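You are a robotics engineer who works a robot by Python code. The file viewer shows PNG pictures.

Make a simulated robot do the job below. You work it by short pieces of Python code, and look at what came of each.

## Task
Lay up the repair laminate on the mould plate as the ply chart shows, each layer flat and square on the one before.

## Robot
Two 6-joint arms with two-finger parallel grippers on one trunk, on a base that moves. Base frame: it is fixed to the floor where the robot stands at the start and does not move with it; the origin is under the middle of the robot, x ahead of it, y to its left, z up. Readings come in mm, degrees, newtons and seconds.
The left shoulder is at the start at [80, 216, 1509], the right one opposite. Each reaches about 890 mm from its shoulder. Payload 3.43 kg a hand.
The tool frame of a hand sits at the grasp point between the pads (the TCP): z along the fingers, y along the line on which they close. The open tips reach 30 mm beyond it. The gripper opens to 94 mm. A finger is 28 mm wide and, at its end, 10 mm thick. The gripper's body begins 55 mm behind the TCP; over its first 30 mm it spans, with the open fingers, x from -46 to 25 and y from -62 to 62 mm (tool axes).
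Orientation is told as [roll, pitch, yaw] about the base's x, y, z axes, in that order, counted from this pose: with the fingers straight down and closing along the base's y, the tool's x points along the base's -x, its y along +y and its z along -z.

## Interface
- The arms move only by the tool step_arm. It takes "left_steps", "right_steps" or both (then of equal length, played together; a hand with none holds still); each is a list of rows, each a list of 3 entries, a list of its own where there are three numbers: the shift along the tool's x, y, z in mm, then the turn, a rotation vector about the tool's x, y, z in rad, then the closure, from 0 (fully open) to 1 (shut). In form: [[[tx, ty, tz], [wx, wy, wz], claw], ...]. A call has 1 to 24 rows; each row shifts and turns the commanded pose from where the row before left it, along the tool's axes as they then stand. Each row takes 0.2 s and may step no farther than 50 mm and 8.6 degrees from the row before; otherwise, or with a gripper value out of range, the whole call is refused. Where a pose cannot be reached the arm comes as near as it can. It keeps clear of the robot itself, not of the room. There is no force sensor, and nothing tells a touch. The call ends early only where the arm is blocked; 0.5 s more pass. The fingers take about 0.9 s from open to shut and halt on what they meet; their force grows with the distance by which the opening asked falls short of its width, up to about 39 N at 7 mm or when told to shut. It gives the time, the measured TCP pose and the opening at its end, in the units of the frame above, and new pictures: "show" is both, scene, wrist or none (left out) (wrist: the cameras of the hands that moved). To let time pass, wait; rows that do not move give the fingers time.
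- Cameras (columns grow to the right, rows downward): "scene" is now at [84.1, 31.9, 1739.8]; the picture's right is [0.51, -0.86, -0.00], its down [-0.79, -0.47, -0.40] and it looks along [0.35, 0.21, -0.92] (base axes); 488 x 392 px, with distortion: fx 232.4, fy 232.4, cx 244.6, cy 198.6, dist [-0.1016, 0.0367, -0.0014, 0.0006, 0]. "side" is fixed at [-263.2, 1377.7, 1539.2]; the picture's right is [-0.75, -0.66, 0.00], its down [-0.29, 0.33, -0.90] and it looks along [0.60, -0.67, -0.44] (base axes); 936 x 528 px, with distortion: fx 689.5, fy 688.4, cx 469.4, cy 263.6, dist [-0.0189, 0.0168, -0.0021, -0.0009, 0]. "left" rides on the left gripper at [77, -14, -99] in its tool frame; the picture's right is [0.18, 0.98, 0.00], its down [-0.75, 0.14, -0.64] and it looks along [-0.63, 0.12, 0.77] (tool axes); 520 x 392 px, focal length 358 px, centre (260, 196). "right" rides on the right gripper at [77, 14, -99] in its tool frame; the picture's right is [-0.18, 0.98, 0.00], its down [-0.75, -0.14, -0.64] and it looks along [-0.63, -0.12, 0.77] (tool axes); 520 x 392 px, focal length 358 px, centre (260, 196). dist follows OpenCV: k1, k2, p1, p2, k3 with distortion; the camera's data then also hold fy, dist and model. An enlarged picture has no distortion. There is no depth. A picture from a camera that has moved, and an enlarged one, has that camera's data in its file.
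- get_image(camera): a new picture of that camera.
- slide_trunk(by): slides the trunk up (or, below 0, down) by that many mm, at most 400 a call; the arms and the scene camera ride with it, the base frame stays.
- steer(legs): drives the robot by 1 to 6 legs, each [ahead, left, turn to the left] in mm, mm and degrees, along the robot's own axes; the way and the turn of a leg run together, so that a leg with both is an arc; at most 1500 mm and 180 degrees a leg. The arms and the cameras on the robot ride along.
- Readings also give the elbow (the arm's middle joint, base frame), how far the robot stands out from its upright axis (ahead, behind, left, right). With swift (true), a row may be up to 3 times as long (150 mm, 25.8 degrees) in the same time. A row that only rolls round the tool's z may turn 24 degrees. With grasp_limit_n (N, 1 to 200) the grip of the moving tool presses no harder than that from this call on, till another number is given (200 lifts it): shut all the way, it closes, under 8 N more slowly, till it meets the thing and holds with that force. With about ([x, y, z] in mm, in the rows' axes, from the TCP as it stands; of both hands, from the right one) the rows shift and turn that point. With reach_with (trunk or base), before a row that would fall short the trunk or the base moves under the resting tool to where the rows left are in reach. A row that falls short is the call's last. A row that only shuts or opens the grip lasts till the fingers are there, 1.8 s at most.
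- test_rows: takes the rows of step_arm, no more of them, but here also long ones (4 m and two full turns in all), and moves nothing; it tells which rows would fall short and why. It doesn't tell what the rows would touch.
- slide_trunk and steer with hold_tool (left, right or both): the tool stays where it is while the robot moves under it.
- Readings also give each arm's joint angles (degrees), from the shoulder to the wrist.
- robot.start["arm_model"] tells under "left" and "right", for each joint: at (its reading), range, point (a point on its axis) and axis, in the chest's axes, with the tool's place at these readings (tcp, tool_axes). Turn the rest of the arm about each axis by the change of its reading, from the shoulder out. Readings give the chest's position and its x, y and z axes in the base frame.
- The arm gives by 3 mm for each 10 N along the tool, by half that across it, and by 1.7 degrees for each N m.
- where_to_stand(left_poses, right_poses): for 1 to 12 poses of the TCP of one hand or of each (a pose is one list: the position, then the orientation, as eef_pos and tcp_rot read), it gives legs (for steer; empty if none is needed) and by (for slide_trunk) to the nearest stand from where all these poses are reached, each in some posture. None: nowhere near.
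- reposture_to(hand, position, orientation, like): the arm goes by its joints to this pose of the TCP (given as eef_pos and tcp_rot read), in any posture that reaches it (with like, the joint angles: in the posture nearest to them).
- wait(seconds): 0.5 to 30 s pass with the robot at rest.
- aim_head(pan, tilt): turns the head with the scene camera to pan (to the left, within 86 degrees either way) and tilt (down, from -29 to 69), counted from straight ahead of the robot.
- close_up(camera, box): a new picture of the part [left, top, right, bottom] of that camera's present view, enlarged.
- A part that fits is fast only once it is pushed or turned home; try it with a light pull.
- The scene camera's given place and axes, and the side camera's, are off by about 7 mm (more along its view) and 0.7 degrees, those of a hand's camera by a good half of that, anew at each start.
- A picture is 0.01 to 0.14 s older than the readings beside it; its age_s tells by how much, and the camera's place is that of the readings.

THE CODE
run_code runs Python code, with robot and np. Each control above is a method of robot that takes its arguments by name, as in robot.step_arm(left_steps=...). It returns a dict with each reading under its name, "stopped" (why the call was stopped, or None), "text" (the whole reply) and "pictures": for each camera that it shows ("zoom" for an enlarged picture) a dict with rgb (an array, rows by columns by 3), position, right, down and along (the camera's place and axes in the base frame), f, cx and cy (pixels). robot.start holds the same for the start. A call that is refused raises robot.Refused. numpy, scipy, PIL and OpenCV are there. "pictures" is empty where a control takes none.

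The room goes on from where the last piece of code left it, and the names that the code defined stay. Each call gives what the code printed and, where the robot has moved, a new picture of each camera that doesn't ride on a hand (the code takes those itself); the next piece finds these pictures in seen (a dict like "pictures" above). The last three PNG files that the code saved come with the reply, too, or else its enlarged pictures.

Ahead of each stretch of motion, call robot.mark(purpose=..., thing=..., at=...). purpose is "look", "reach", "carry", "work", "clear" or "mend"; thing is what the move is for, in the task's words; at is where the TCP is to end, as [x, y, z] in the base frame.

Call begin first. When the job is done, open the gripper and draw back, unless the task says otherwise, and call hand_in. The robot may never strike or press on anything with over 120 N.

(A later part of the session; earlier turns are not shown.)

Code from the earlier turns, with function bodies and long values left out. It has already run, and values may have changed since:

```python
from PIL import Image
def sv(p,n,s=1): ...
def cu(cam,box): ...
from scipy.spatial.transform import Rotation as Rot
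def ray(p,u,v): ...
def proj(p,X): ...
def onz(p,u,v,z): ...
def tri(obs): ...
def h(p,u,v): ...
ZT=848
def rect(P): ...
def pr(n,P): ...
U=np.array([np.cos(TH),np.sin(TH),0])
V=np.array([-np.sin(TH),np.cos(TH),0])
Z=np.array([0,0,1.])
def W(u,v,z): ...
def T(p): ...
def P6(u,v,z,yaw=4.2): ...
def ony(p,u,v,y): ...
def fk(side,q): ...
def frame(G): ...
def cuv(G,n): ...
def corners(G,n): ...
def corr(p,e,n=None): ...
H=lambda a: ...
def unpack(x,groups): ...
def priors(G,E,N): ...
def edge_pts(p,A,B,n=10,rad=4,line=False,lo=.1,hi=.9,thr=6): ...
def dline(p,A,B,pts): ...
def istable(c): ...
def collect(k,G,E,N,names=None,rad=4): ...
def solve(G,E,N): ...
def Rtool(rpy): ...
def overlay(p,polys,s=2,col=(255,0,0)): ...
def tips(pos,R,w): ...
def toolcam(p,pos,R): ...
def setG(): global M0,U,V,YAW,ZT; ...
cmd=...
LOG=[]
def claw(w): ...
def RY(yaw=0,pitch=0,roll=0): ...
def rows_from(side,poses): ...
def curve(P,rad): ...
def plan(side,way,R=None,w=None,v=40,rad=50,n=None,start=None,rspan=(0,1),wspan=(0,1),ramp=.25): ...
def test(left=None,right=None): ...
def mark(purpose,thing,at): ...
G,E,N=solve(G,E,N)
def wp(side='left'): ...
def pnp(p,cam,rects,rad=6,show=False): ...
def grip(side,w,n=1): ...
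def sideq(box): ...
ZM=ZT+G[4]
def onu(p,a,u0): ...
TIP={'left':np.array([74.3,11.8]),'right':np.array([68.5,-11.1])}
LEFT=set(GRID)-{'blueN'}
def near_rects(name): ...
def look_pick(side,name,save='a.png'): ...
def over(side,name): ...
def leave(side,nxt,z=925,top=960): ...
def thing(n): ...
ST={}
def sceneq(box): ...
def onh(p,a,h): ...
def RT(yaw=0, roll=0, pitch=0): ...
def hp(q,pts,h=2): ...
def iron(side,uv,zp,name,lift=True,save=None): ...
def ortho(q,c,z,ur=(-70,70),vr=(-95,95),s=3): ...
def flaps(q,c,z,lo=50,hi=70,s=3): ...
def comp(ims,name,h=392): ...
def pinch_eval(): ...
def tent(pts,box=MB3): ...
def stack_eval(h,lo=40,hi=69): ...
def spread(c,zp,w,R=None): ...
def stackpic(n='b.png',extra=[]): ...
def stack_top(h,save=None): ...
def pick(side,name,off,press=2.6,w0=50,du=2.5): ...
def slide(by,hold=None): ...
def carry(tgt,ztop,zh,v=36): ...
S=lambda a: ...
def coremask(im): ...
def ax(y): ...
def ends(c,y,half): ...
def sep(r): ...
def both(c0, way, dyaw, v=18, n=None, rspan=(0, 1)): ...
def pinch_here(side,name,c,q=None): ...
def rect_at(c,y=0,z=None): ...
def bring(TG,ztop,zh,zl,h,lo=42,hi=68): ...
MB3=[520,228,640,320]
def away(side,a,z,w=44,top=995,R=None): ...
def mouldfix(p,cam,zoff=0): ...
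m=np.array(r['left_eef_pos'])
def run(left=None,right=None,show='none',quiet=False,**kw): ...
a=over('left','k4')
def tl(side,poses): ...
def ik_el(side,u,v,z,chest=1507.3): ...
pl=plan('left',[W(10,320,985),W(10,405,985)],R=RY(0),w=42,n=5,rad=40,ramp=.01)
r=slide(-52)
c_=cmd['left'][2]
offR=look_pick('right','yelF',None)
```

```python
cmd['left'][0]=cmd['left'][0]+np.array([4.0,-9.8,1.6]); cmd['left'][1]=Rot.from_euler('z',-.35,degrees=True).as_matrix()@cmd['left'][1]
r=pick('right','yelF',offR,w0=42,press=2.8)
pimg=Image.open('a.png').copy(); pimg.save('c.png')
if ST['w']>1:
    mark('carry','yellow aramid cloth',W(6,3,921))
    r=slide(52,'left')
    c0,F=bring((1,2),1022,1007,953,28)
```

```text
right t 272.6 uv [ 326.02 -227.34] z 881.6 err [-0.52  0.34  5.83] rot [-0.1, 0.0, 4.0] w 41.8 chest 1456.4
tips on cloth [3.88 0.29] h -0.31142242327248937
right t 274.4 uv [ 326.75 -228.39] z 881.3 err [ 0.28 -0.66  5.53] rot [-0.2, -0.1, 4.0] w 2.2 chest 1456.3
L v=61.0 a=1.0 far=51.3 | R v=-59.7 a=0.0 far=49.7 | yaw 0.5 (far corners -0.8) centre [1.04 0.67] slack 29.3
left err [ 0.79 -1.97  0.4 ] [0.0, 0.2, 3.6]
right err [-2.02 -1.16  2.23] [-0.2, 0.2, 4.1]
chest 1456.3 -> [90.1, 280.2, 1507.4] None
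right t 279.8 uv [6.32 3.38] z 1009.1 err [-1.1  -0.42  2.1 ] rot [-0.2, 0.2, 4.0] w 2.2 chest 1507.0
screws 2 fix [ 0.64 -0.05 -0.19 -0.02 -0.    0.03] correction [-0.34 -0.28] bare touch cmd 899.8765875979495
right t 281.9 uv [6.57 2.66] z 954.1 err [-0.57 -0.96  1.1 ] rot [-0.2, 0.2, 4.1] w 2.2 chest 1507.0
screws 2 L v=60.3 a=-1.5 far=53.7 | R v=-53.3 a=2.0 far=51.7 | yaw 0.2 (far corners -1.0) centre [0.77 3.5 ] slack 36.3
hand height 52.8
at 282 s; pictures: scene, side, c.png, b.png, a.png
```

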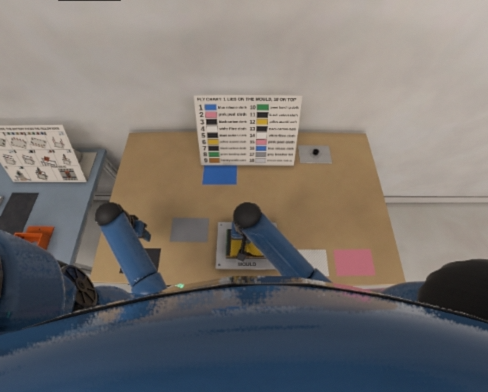

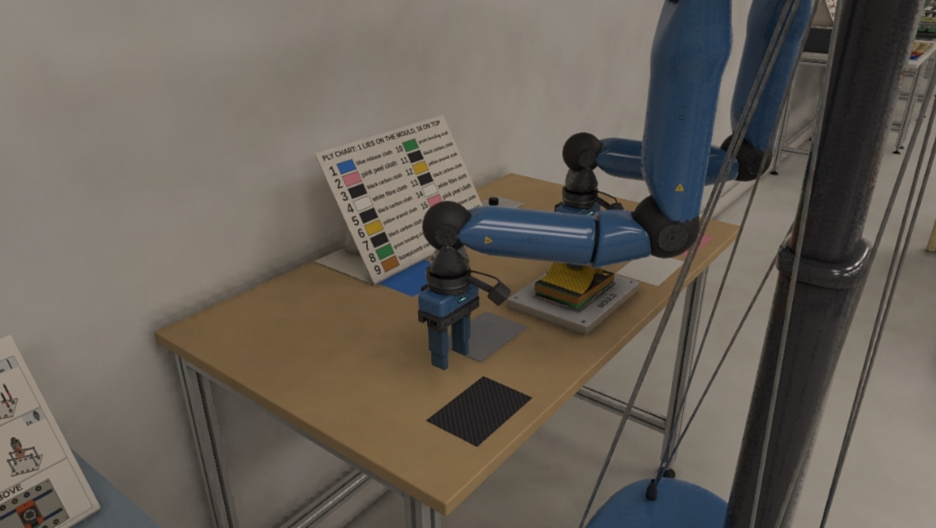

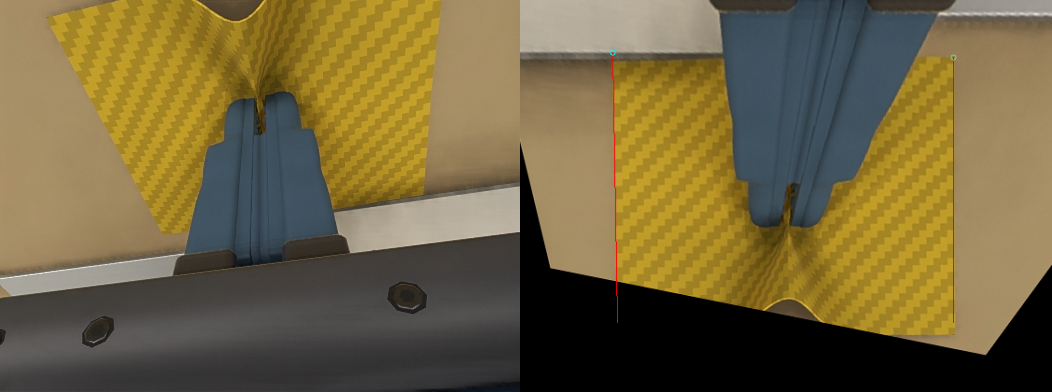

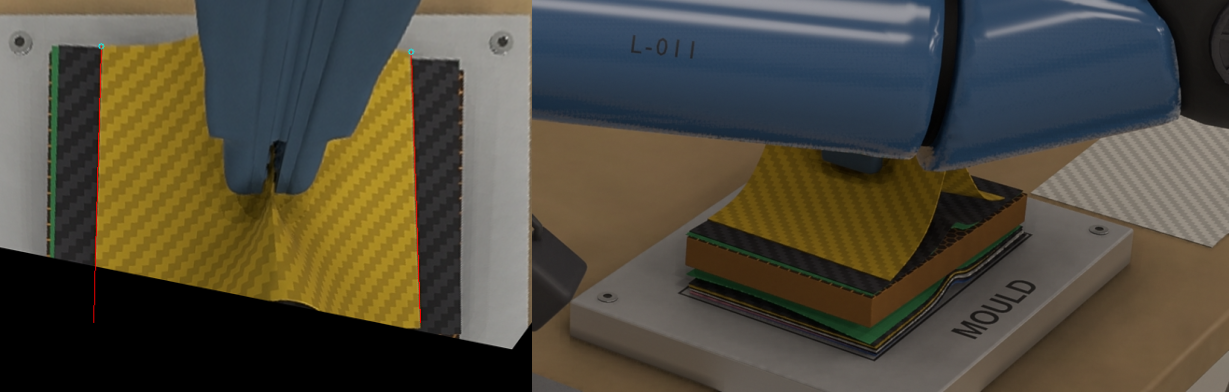

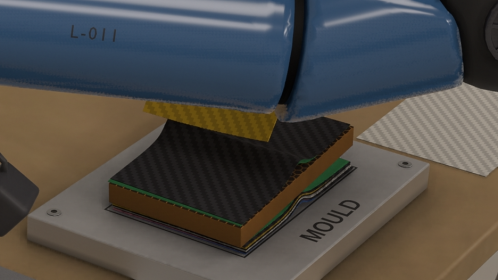

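```python
c1=c0+np.array([-1.2,-.3])
r=spread(c1,920.3,33.5)
a=over('right','whiteN')
mark('clear','yellow aramid cloth',W(*a,925))
pr_=away('right',a,925,w=40); t=tl('right',pr_); print(t)
if t=='ok': r=run(right=pr_)
comp([cu('side',MB3)['rgb'],stack_top(28)],'c.png')
c_=cmd['left'][2]
for u,v,z,pt in [(-58,413,878,0),(-54,413,878,0),(-50,413,878,0),(-54,413,890,0),(-58,413,878,2),(-58,413,890,3),(-58,413,910,5)]:
    print((u,v,z,pt),tl('left',[[W(u,v,z),RT(0,0,pt),c_]]))
```

```text
right t 283.4 uv [4.5  3.21] z 924.2 err [-1.49 -0.18  3.9 ] rot [-0.2, 0.2, 4.1] w 2.2 chest 1508.7
right t 284.4 uv [4.74 3.69] z 924.2 err [-1.29  0.32  3.9 ] rot [-0.1, 0.1, 4.1] w 32.7 chest 1508.7
ok
right t 287.5 uv [ -64.45 -227.07] z 927.0 err [-2.7  -0.57  2.  ] rot [-0.3, 0.2, 4.1] w 40.3 chest 1508.7
(-58, 413, 878, 0) ok
(-54, 413, 878, 0) ok
(-50, 413, 878, 0) ok
(-54, 413, 890, 0) ok
(-58, 413, 878, 2) ok
(-58, 413, 890, 3) ok
(-58, 413, 910, 5) ok
at 287 s; pictures: scene, side, b.png, c.png
```

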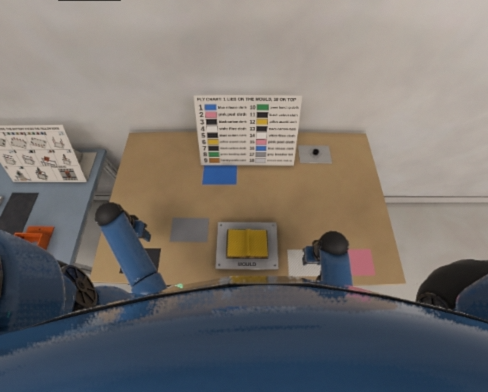

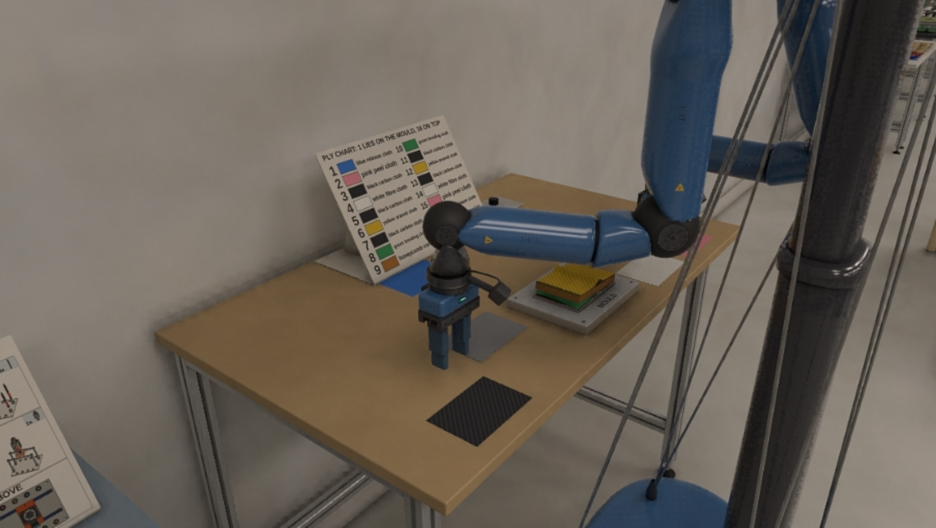

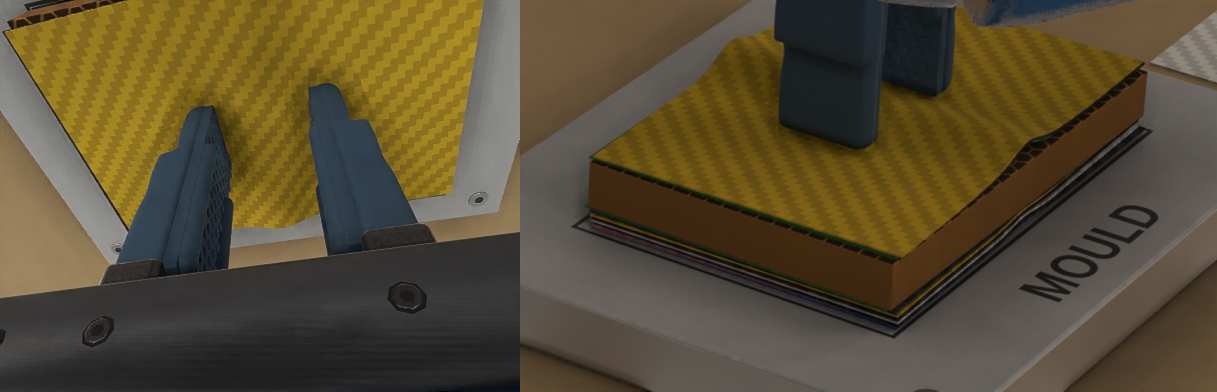

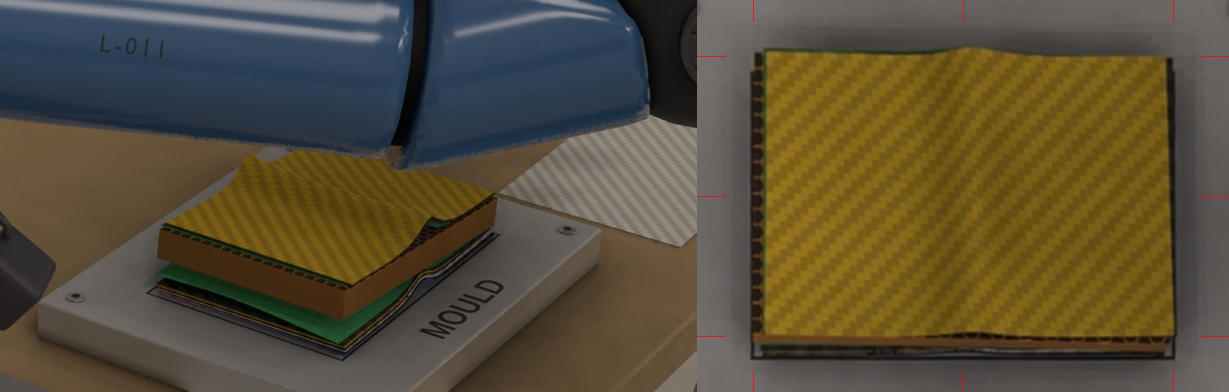

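```python
a=over('left','k4')+np.array([3,1])
mark('reach','black carbon cloth',W(*a,879))
pl=plan('left',[W(a[0]+15,a[1],912),W(*a,897)],R=RY(0),w=42,v=22,rad=15); t=tl('left',pl); print(t)
if t=='ok':
    r=run(left=pl)
    offL=look_pick('left','k4',None)
    c=np.array(cuv(G,'k4')); pk=c-offL[:2]+np.array([3,0])
    r=run(left=plan('left',[W(*pk,offL[2]-3.2)],v=9))
    q,_=pnp(wp('left'),'left',near_rects('k4'),rad=6)
    r=pinch_here('left','k4',c,q); LEFT.discard('k4')
```

```text
rt: row 6 (row 6: the arm would meet the robot's body; short by 6.0 mm and 0.0 degrees; no clear posture r
at 287 s; pictures: scene, side
```

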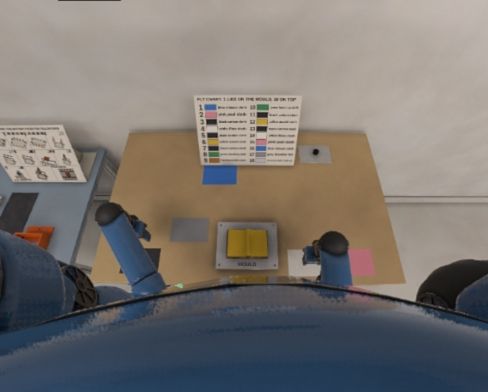

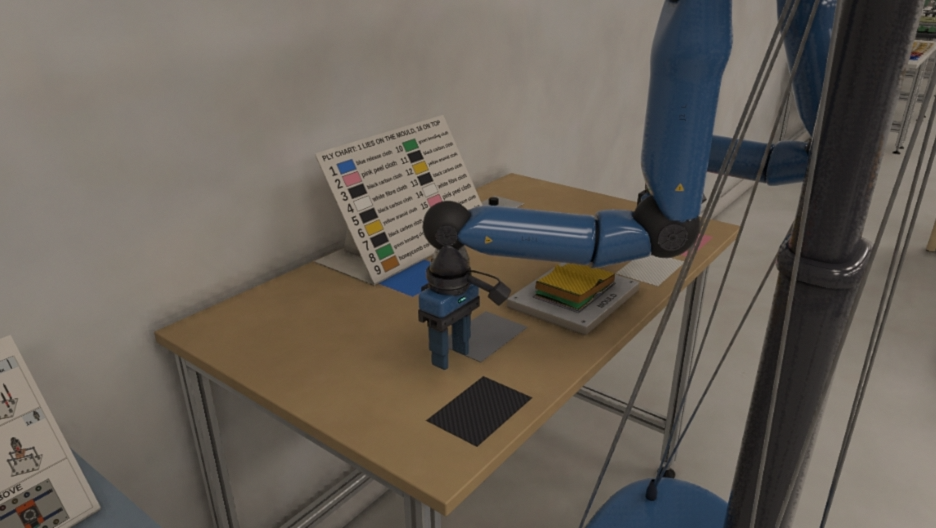

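```python
b0=np.array(LOG[-1][0]['robot x, y, heading'])
r=robot.steer(legs=[[-30,0,0]],hold_tool='right'); b1=np.array(r['robot x, y, heading']); print(b0,b1,r['stopped'])
Rb=Rot.from_euler('z',b1[2]-b0[2],degrees=True).as_matrix()
cmd['left'][0]=np.r_[b1[:2],0]+Rb@(cmd['left'][0]-np.r_[b0[:2],0]); cmd['left'][1]=Rb@cmd['left'][1]
for k in cmd: print(k,np.array(r[k+'_eef_pos'])-cmd[k][0],r[k+'_tcp_rot'])
LOG.append((r,{k:list(v) for k,v in cmd.items()}))
pl=plan('left',[W(a[0]+5,a[1],920),W(*a,908)],R=RY(0),w=42,v=22,rad=15); t=tl('left',pl); print(t)
if t=='ok':
    r=run(left=pl)
    offL=look_pick('left','k4',None)
    r=pick('left','k4',offL,w0=42,press=2.8)
```

```text
[ 88.4 282.4   4.2] [ 61.8 275.6   4.1] None
left [-4.24  4.05 -0.2 ] [-0.1, 0.2, 3.7]
right [-0.9  -0.47  3.5 ] [-0.4, 0.2, 4.1]
ok
left t 290.2 uv [-62.12 418.7 ] z 907.8 err [-4.44  4.46 -0.2 ] rot [-0.1, 0.0, 4.2] w 42.1 chest 1508.0
pnp [ 0.7  -0.63  0.88  0.29  0.03  0.02] tips-cloth [0.15 5.96] height 27.1 tip-cmd, touch cmd z [ -6.95   2.16 880.88]
left t 291.3 uv [-60.1  411.93] z 881.2 err [-4.71  3.64  3.42] rot [0.0, 0.0, 4.2] w 42.1 chest 1507.4
tips on cloth [ 1.72 -0.11] h -0.3084226873581031
left t 296.5 uv [-60.39 413.46] z 880.2 err [-5.11  5.14  2.42] rot [0.2, -0.2, 4.2] w 2.9 chest 1507.3
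L v=60.3 a=0.0 far=49.3 | R v=-60.0 a=0.0 far=50.0 | yaw 0.0 (far corners 0.3) centre [-0.33  0.17] slack 29.7
at 297 s; pictures: scene, side, a.png
```

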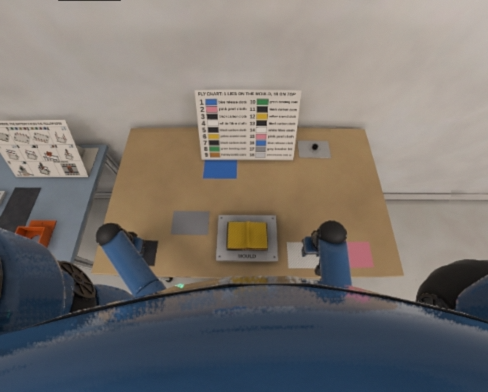

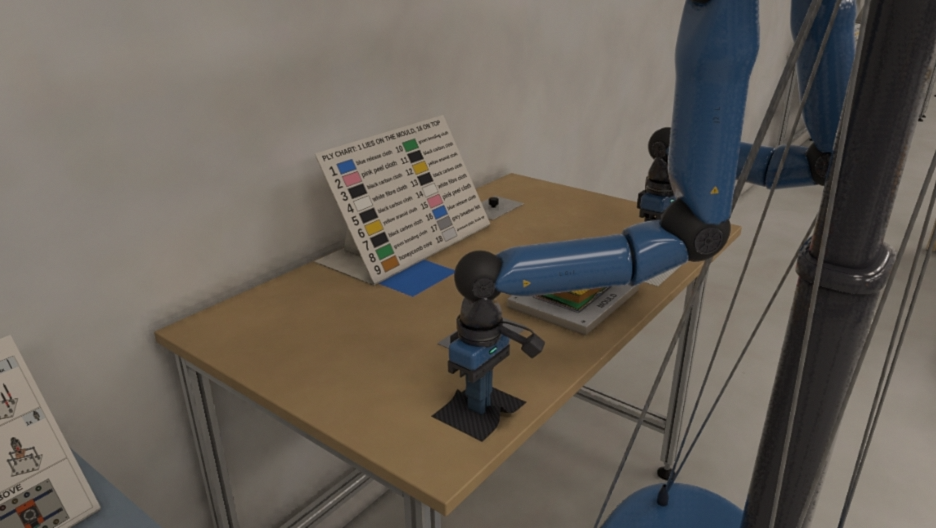

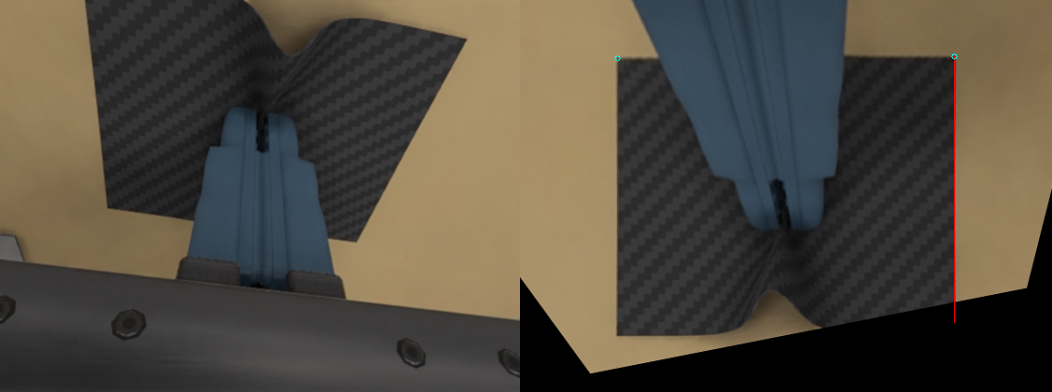

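```python
dd=np.array([-3.8,5.2,0]); cmd['left'][0]=cmd['left'][0]+dd; ST['o']=ST['o']+np.array([dd@U,dd@V])
VIA=None
def carry(tgt,ztop,zh,v=36):
    side=ST['side']; o=ST['o']+np.array(tgt); p=cmd[side][0]
    mark('carry',thing(ST['name']),W(*o,zh-85))
    way=(VIA or ([W(*T(p),ztop)] if p[2]<ztop-45 else [W(*(.6*T(p)+.4*o),ztop)]))+[W(*o,ztop),W(*o,zh)]
    r=run(**{side:plan(side,way,v=v,rad=50)})
    q,n=mouldfix(wp(side),side); tip=T(q['position'])+TIP[side]; hgt=q['position'][2]-ZM-123.4
    ST.update(d=np.array(tgt)+ST['tip']-tip,z0=zh-hgt,qh=q)
    print('fix',n,'correction',ST['d'],'bare touch cmd',ST['z0'])
    return r
uv=T(cmd['left'][0]); VIA=[W(*uv,935),W(0,350,1015),W(10,200,1024)]
c0,F=bring((1,0),1024,1008,954,29); VIA=None
```

```text
left t 300.9 uv [6.36 2.57] z 1007.8 err [-0.96 -0.63 -0.2 ] rot [0.0, 0.4, 4.4] w 2.3 chest 1507.4
screws 2 fix [-0.71  0.04  0.07  0.04  0.01 -0.05] correction [-1.75 -0.22] bare touch cmd 900.9085937357229
left t 302.7 uv [6.1  1.79] z 954.2 err [ 0.05 -1.23  0.2 ] rot [0.0, 0.4, 4.4] w 2.3 chest 1507.4
screws 2 L v=63.0 a=1.0 far=56.0 | R v=-53.0 a=1.5 far=51.3 | yaw 1.2 (far corners -2.3) centre [3.4 5. ] slack 34.0
hand height 55.6
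at 303 s; pictures: scene, side, b.png, a.png
```

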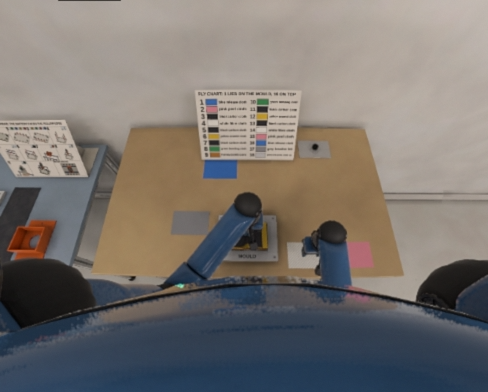

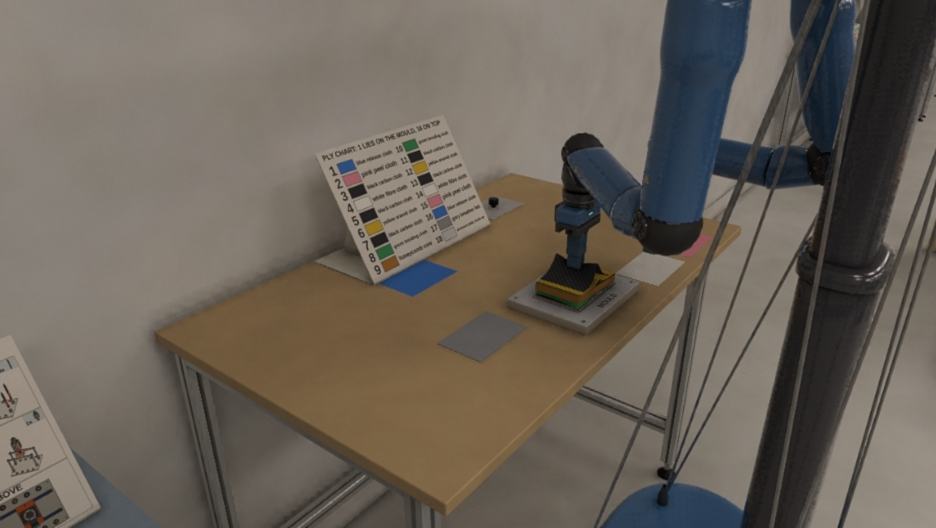

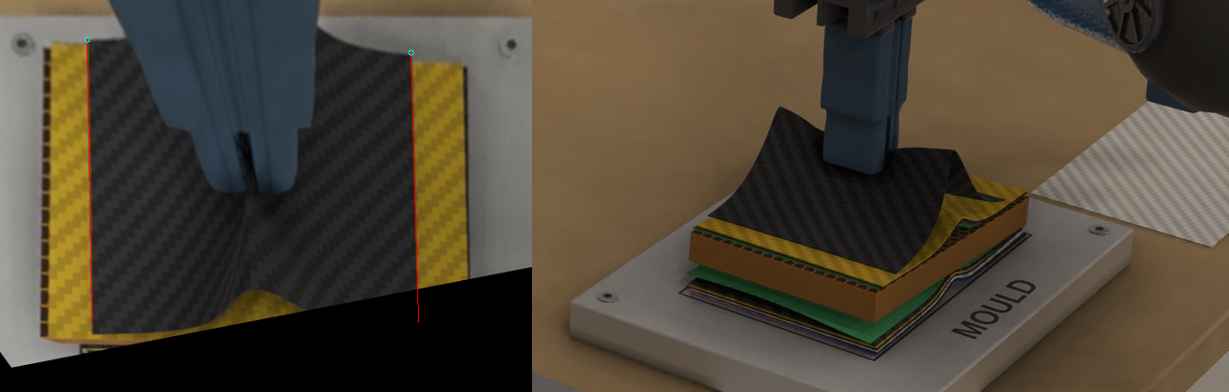

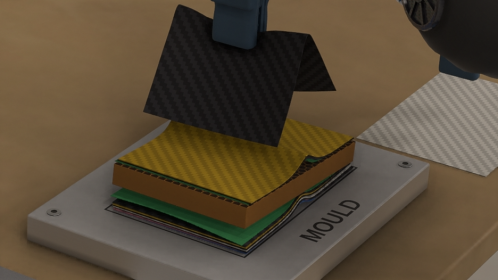

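```python
c1=c0+np.array([-2,0])
r=spread(c1,922.5,33.5,R=RY(-.8))
mark('clear','black carbon cloth',W(230,260,1010))
r=run(left=away('left',np.array([230,260.]),1010,w=44,top=1000))
comp([cu('side',MB3)['rgb'],stack_top(29)],'c.png')
offR=look_pick('right','whiteN',None)
r=pick('right','whiteN',offR,w0=38,press=2.8)
```

```text
left t 304.2 uv [4.92 2.07] z 925.5 err [ 0.84 -0.89  3.  ] rot [0.1, 0.0, 3.4] w 2.3 chest 1507.4
left t 305.2 uv [5.02 2.07] z 925.5 err [ 0.94 -0.89  3.  ] rot [0.1, 0.0, 3.4] w 33.1 chest 1507.4
left t 308.7 uv [228.49 260.93] z 1011.2 err [-1.57  0.82  1.2 ] rot [-0.2, 0.3, 3.9] w 44.3 chest 1507.4
pnp [ 2.21 -0.54  1.3  -0.    0.49  0.05] tips-cloth [-0.29  1.29] height 46.3 tip-cmd, touch cmd z [ -3.69  -2.11 878.74]
right t 310.2 uv [ -60.32 -228.27] z 880.8 err [-1.38 -0.39  5.16] rot [-0.2, 0.2, 4.2] w 37.8 chest 1507.5
tips on cloth [ 2.85 -0.4 ] h -0.2678316714391542
right t 315.4 uv [ -60.22 -228.18] z 880.8 err [-1.28 -0.29  5.16] rot [0.0, 0.0, 4.2] w 2.4 chest 1507.4
L v=60.0 a=0.0 far=49.3 | R v=-60.7 a=0.0 far=50.0 | yaw 0.0 (far corners 0.3) centre [-0.33 -0.33] slack 29.3
at 315 s; pictures: scene, side, b.png, c.png, a.png
```

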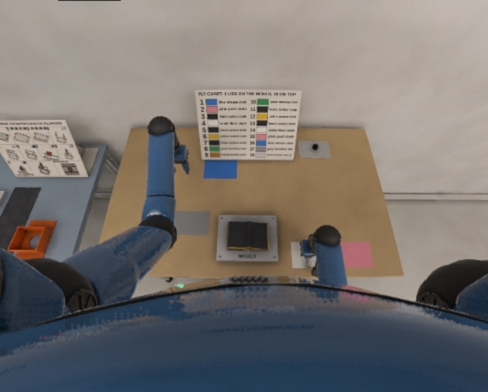

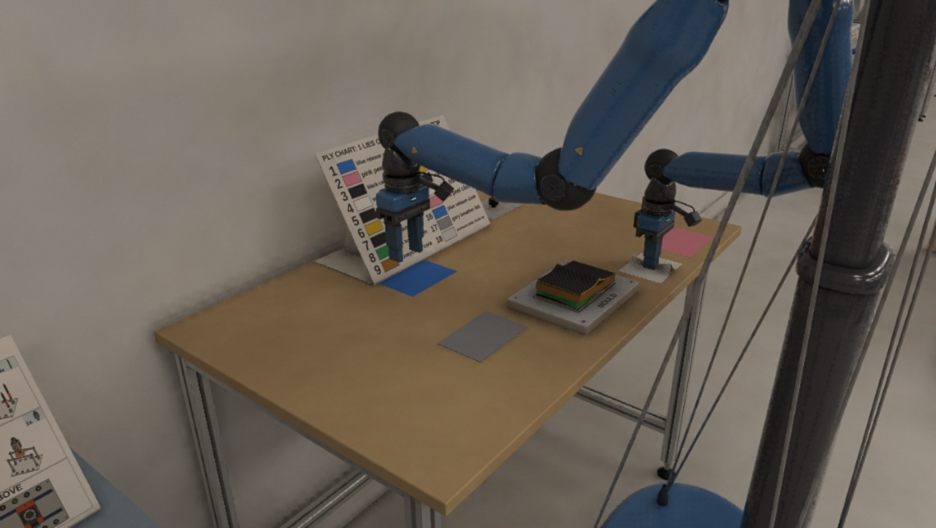

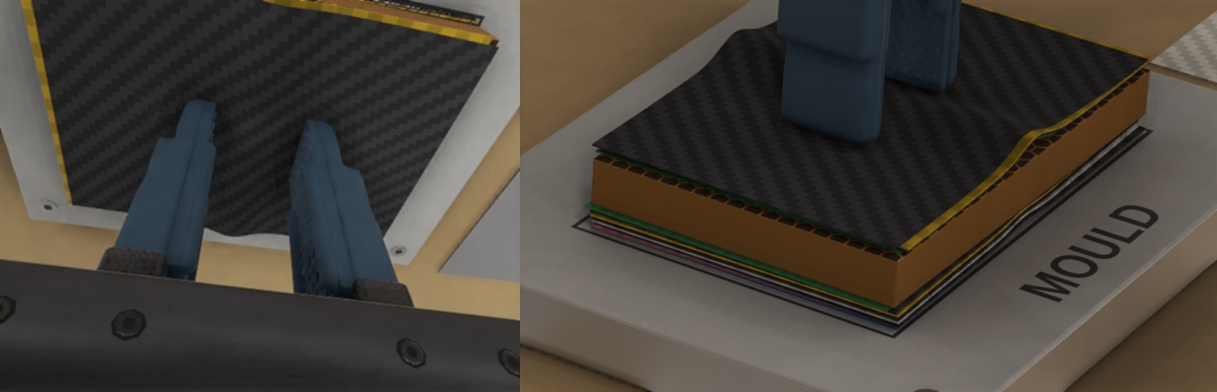

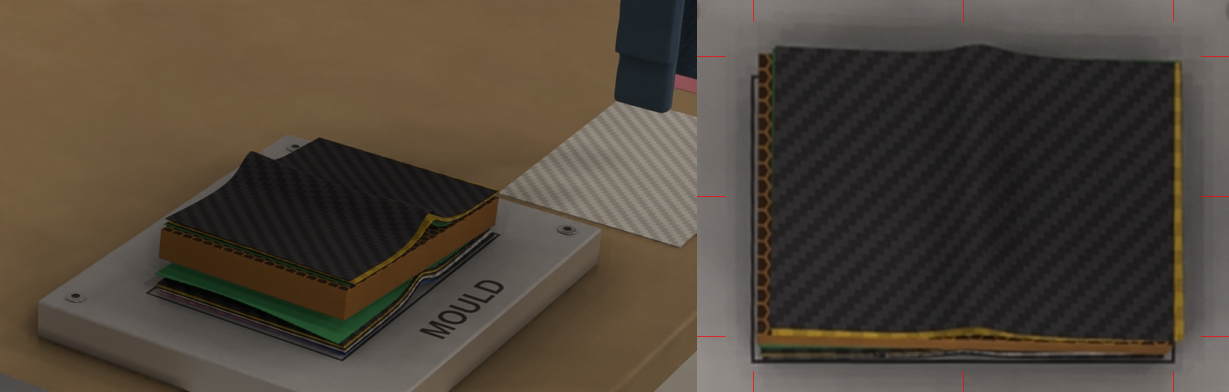

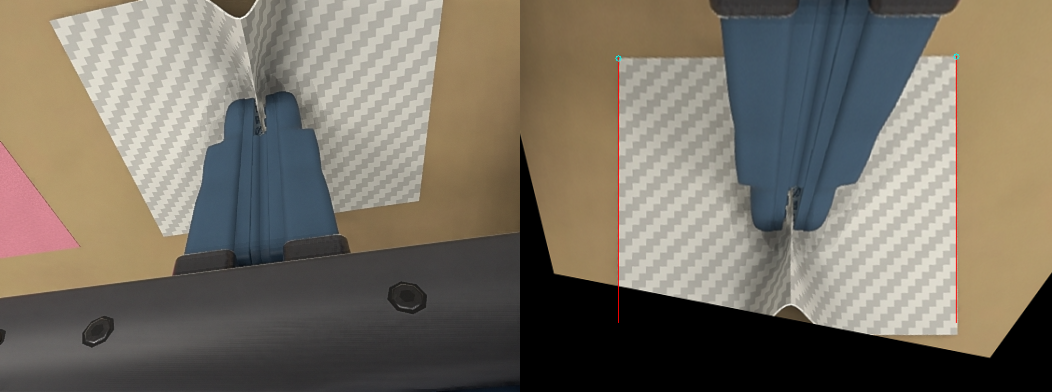

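```python
c0,F=bring((-.5,-2),1024,1009,954,30)
```

```text
right t 319.0 uv [5.51 0.53] z 1011.0 err [-0.52  0.05  2.  ] rot [-0.4, 0.1, 4.1] w 2.4 chest 1507.4
screws 2 fix [ 0.96 -0.01  0.24 -0.01 -0.02  0.01] correction [ 0.47 -1.16] bare touch cmd 901.9134902473331
right t 321.0 uv [ 4.28 -1.29] z 954.1 err [-1.99 -1.3   0.1 ] rot [-0.4, 0.1, 4.1] w 2.4 chest 1507.4
screws 2 L v=56.7 a=1.5 far=53.3 | R v=-56.3 a=2.5 far=50.0 | yaw 2.0 (far corners -1.7) centre [1.13 0.17] slack 37.0
hand height 52.9
at 321 s; pictures: scene, side, b.png, a.png
```

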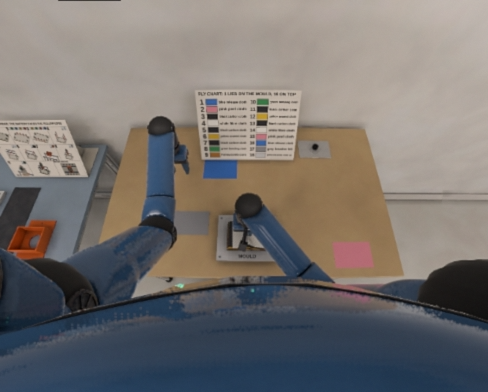

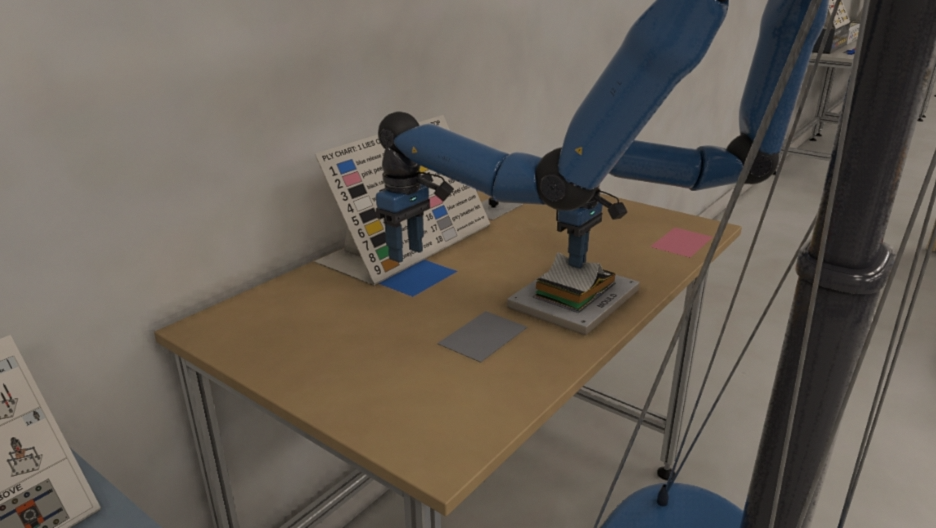

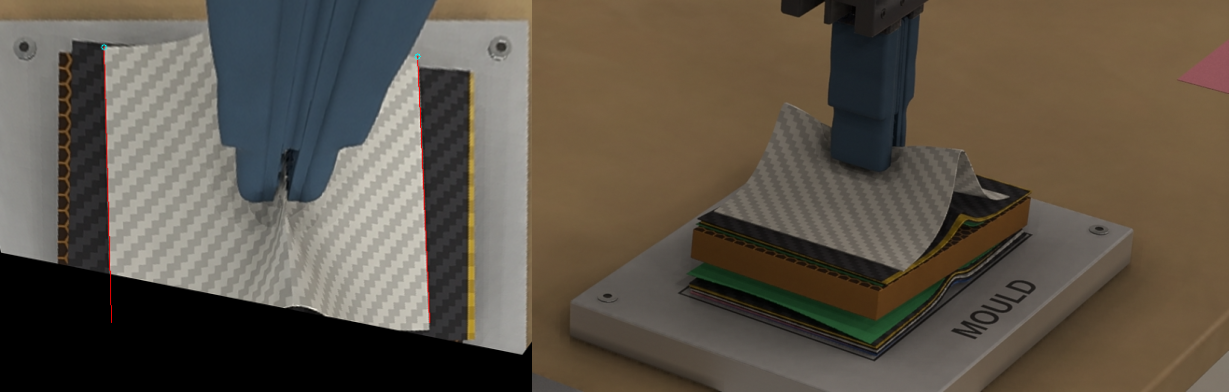

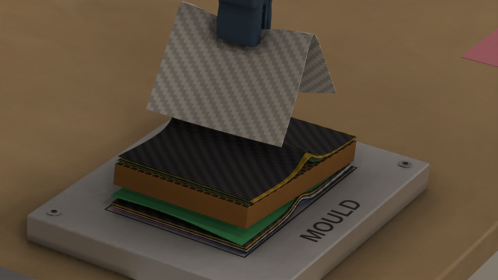

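```python
c1=c0+np.array([-1,.5])
r=spread(c1,922.8,33.5,R=RY(-1.9))
a=over('right','pinkN')+np.array([3,0])
mark('clear','white fibre cloth',W(*a,915))
p=cmd['right'][0]
pr_=plan('right',[p+Z*16],n=3,ramp=.01)
pr_+=plan('right',[W(*c1,995),W(10,-250,985),W(a[0]+10,a[1],935),W(*a,912)],R=RY(0),w=45,start=pr_[-1],rad=50,ramp=.15,wspan=(.1,.6),rspan=(.1,1))
r=run(right=pr_)
comp([cu('side',MB3)['rgb'],stack_top(30)],'c.png')
offR=look_pick('right','pinkN',None)
r=pick('right','pinkN',offR,w0=45,press=2.6)
```

```text
right t 322.7 uv [3.19 0.29] z 926.0 err [-2.16 -0.23  3.2 ] rot [-0.3, 0.1, 2.4] w 2.4 chest 1507.4
right t 323.6 uv [3.6  0.46] z 925.9 err [-1.76 -0.03  3.1 ] rot [-0.3, 0.1, 2.4] w 33.0 chest 1507.4
right t 327.7 uv [ -61.21 -408.06] z 916.6 err [-2.39 -1.51  4.6 ] rot [-0.4, 0.1, 4.3] w 45.4 chest 1507.4
pnp [ 1.63  0.1  -0.15  0.    0.38  0.04] tips-cloth [2.88 0.39] height 35.1 tip-cmd, touch cmd z [ -3.52  -3.01 876.86]
right t 329.1 uv [ -60.76 -408.8 ] z 881.5 err [-1.54 -1.79  7.54] rot [-0.4, -0.1, 4.3] w 45.4 chest 1507.9
tips on cloth [ 2.53 -0.56] h -0.37495239426610283
right t 331.5 uv [ -60.78 -409.1 ] z 881.4 err [-1.54 -2.09  7.44] rot [-0.3, -0.1, 4.0] w 1.7 chest 1507.7
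L v=57.0 a=2.5 far=47.7 | R v=-62.3 a=2.0 far=52.0 | yaw 2.2 (far corners 2.1) centre [ 0.1  -2.67] slack 30.7
at 332 s; pictures: scene, side, b.png, c.png, a.png
```

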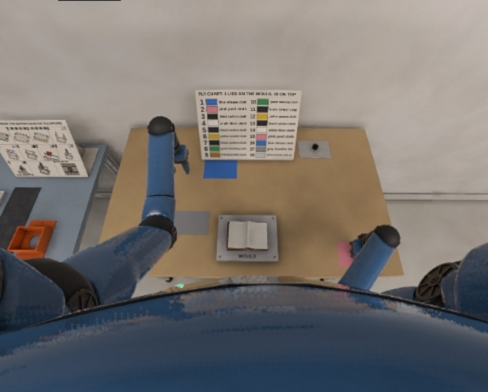

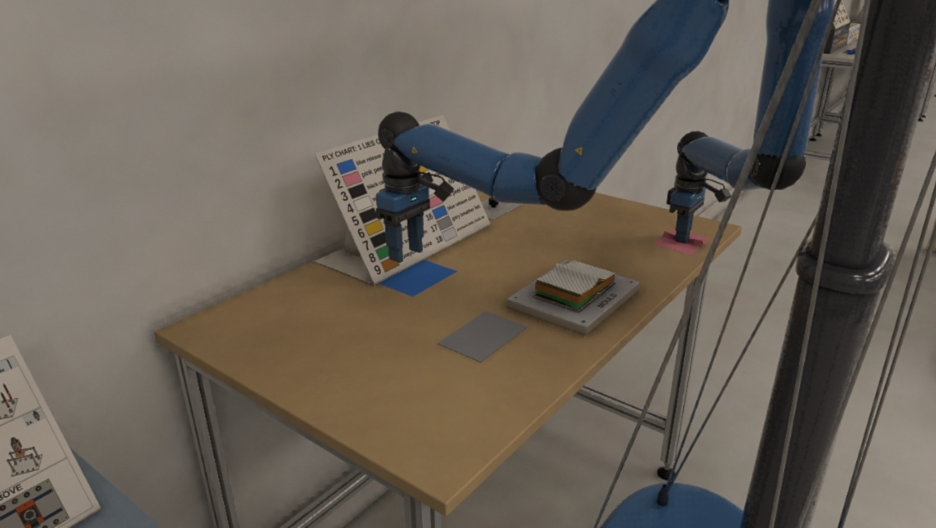

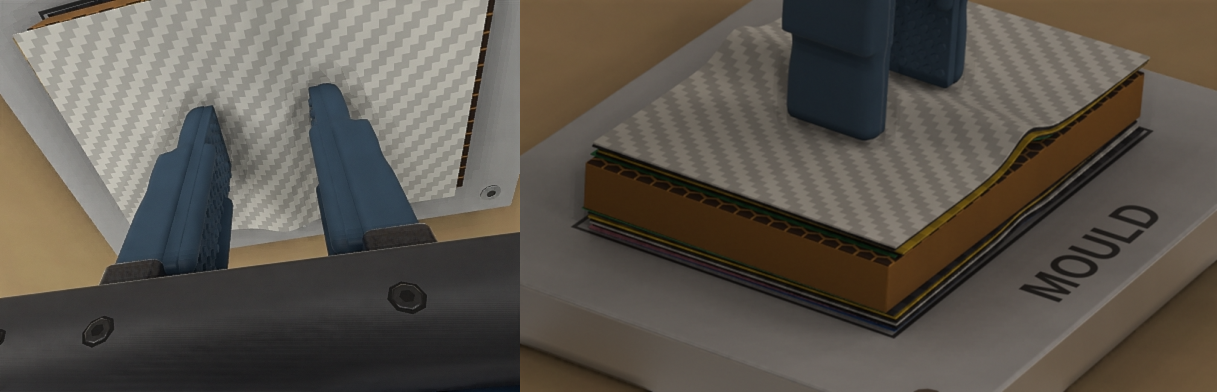

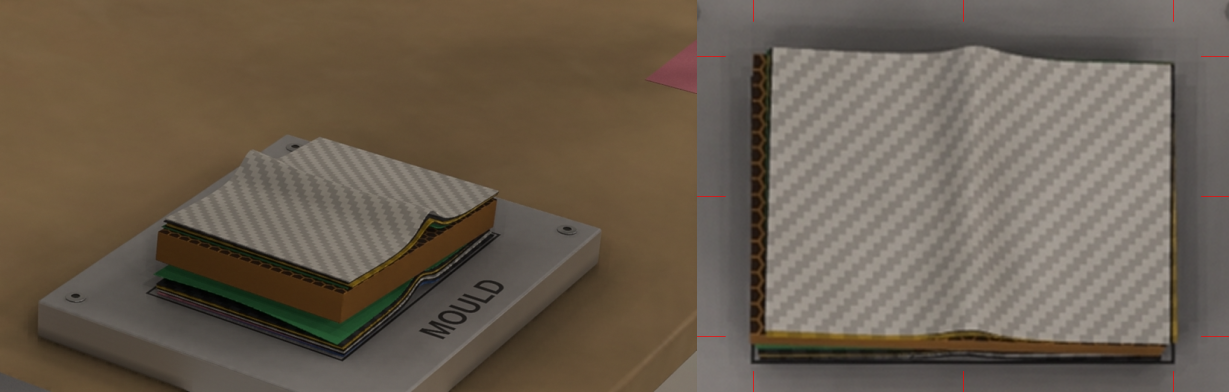

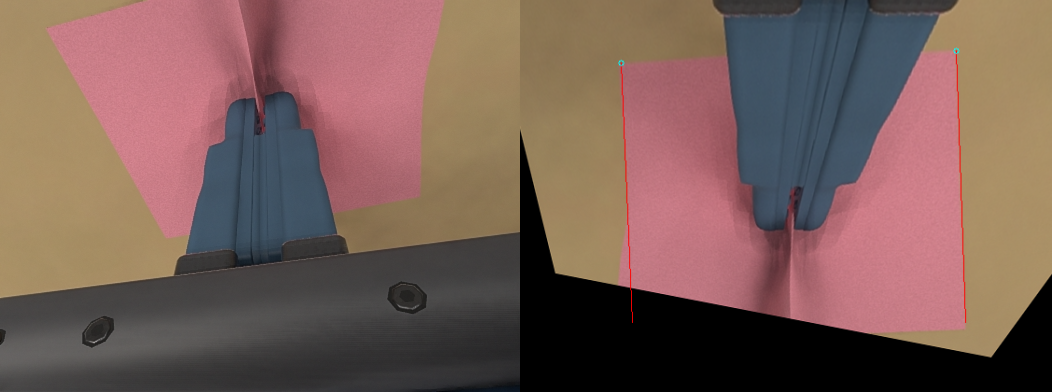

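```python
ST['F']['cen']=np.array([0,-1.])
uv=T(cmd['right'][0]); VIA=[W(*uv,935),W(0,-350,1015),W(10,-200,1025)]
c0,F=bring((-.3,-2.3),1025,1010,955,31); VIA=None
```

```text
right t 335.8 uv [4.81 1.88] z 1011.8 err [-0.92  0.11  1.8 ] rot [-0.4, 0.1, 4.0] w 1.7 chest 1508.5
screws 2 fix [ 1.38 -1.08 -0.03 -0.01 -0.01 -0.02] correction [ 0.63 -2.02] bare touch cmd 901.2989843364198
right t 337.8 uv [ 4.12 -0.68] z 955.4 err [-1.93 -1.51  0.4 ] rot [-0.4, 0.1, 4.0] w 1.7 chest 1508.5
screws 2 L v=57.3 a=1.0 far=61.7 | R v=-56.0 a=0.0 far=48.0 | yaw 0.5 (far corners -6.9) centre [5.37 0.67] slack 36.7
hand height 53.6
at 338 s; pictures: scene, side, b.png, a.png
```

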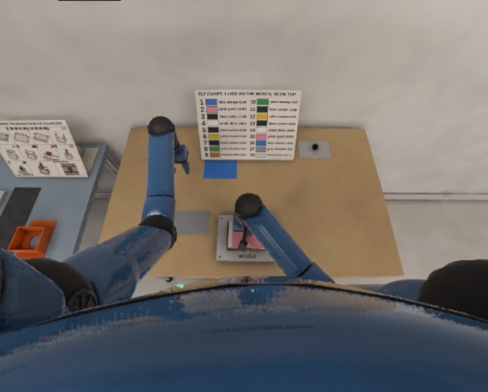

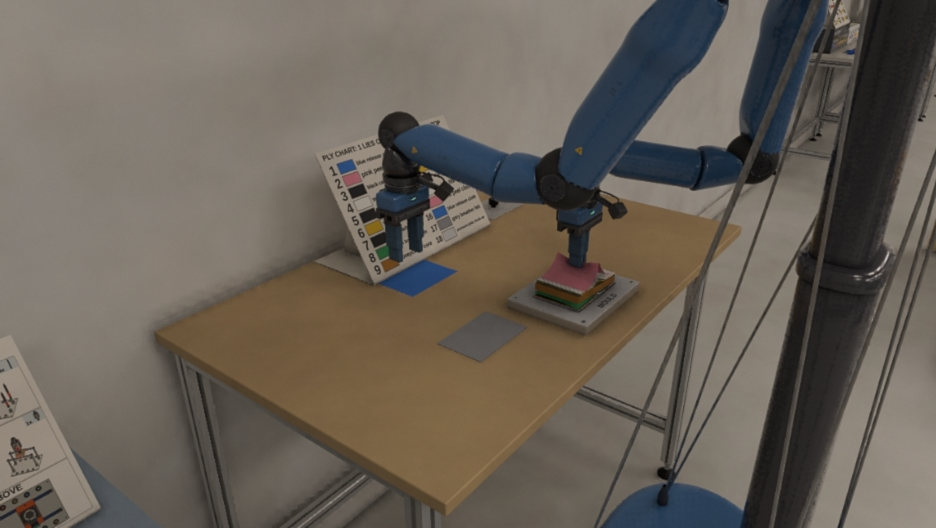

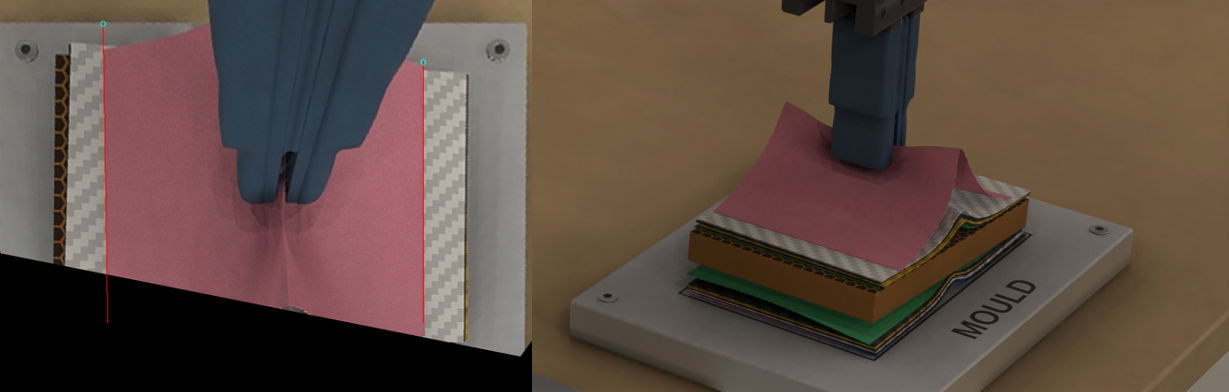

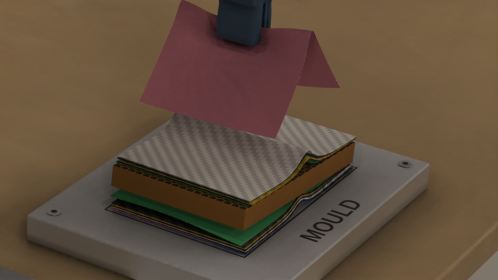

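```python
c1=c0+np.array([-.5,.5])
r=spread(c1,923.3,33.5,R=RY(-1))
mark('clear','pink peel cloth',W(300,-320,1060))
r=run(right=away('right',np.array([300,-320.]),1060,w=60,top=1005,R=RT(0,0,-30)))
comp([cu('side',MB3)['rgb'],stack_top(31)],'c.png')
zc=corr(cu('scene',[185,125,345,195]),E['scene'],N['sc1'])
im,ok,uu,vv=ortho(zc,(380,-100),ZT+.5,ur=(-130,130),vr=(-330,330),s=1.5); Image.fromarray(im).save('a.png')
msk=(im[...,2].astype(int)>im[...,0]+40)&(uu[:,None]<-15); ii,jj=np.nonzero(msk); print('blue u',380+np.percentile(uu[ii],[.3,99.7]),'v',-100+np.percentile(vv[jj],[.5,99.5]))
```

```text
right t 339.2 uv [4.29 1.72] z 925.3 err [-1.39  0.42  2.  ] rot [-0.2, 0.1, 3.0] w 1.7 chest 1508.3
right t 340.2 uv [4.   1.84] z 925.5 err [-1.69  0.52  2.2 ] rot [-0.2, 0.0, 3.0] w 33.2 chest 1508.2
right t 344.4 uv [ 298.53 -320.42] z 1061.3 err [-1.43 -0.52  1.3 ] rot [-0.1, -29.8, 4.1] w 59.7 chest 1508.2
blue u [270.67 364.67] v [ 48.67 194.67]
at 344 s; pictures: scene, side, b.png, c.png, a.png
```

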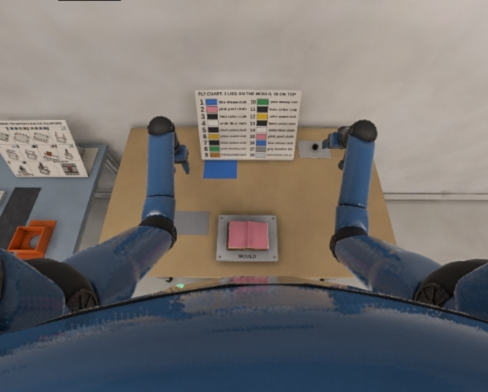

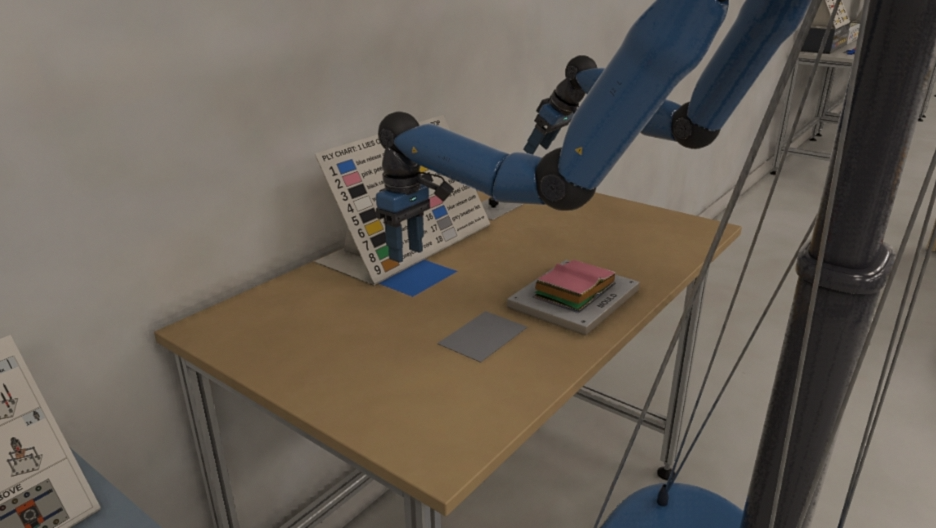

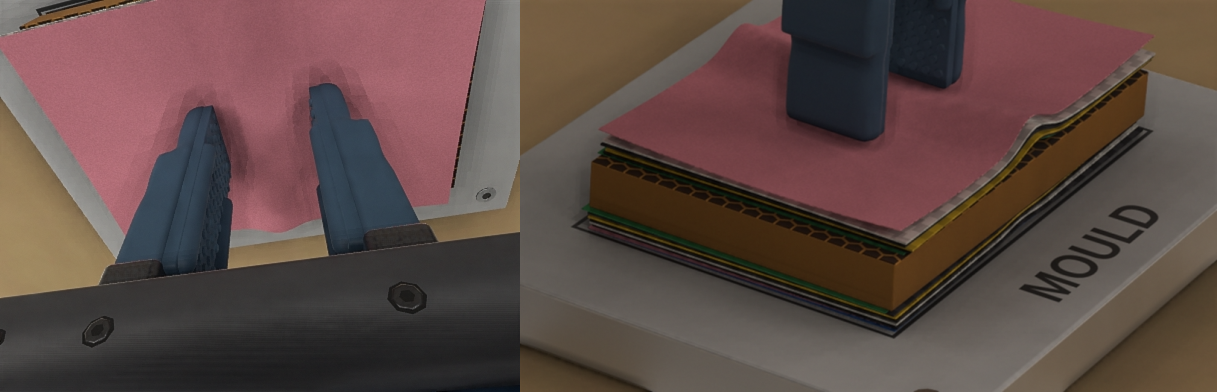

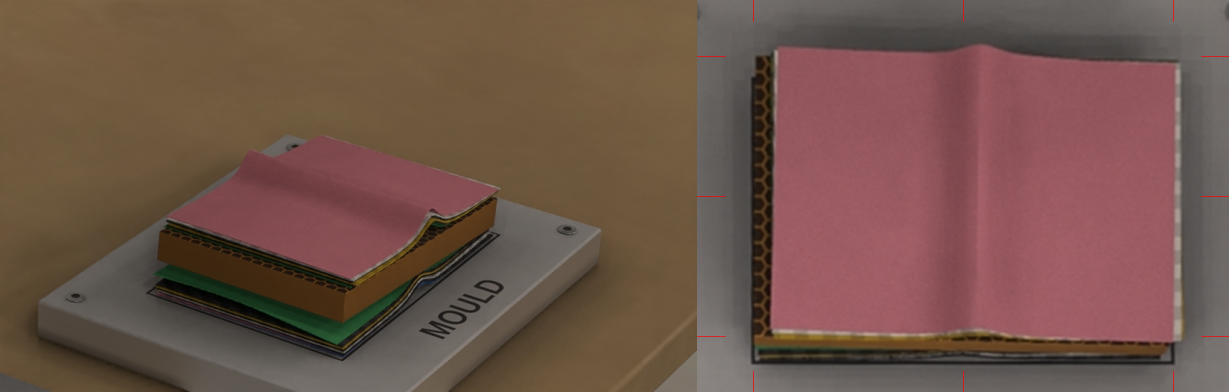

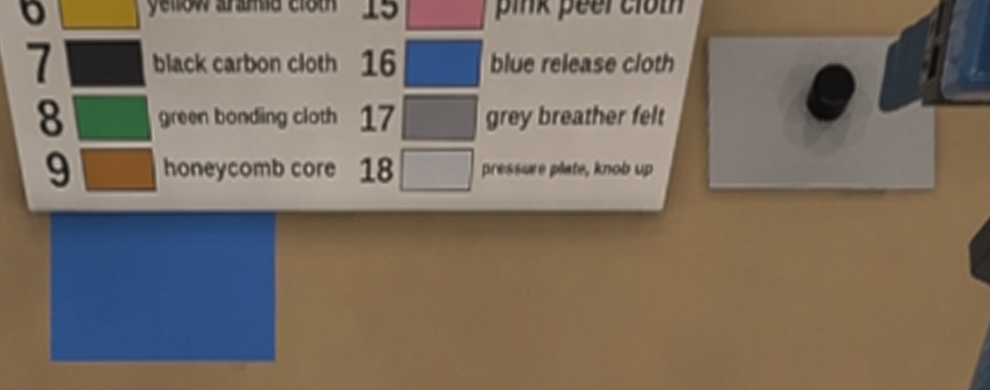

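```python
cB=np.array([319.5,121.5]); a=cB+np.array([5,2])
mark('reach','blue release cloth',W(*a,879))
r=run(left=plan('left',[W(*a,1010)],R=RY(0),v=36))
r=slide(-92)
q,n=pnp(wp('left'),'left',[rect_at(cB)],rad=9); print(n)
tip=T(q['position'])+TIP['left']; hgt=q['position'][2]-ZT-123.4; offL=np.r_[tip-T(cmd['left'][0]),cmd['left'][0][2]-hgt]; print(offL)
comp([overlay(q,[rect_at(cB)],s=1),cu('side',[365,245,465,305])['rgb']],'a.png')
```

```text
left t 346.3 uv [322.1  124.13] z 1010.6 err [-2.44  0.46  0.6 ] rot [-0.2, 0.4, 3.9] w 44.3 chest 1508.3
left err [-0.84 -0.44  0.5 ] [-0.2, 0.3, 3.9]
right err [-1.53  0.88  1.7 ] [-0.1, -29.8, 4.1]
chest 1508.3 -> [59.0, 277.3, 1415.8] None
[-0.87  0.55 -0.07  0.    0.02 -0.01]
[ -5.13  -0.91 880.44]
at 348 s; pictures: scene, side, a.png
```

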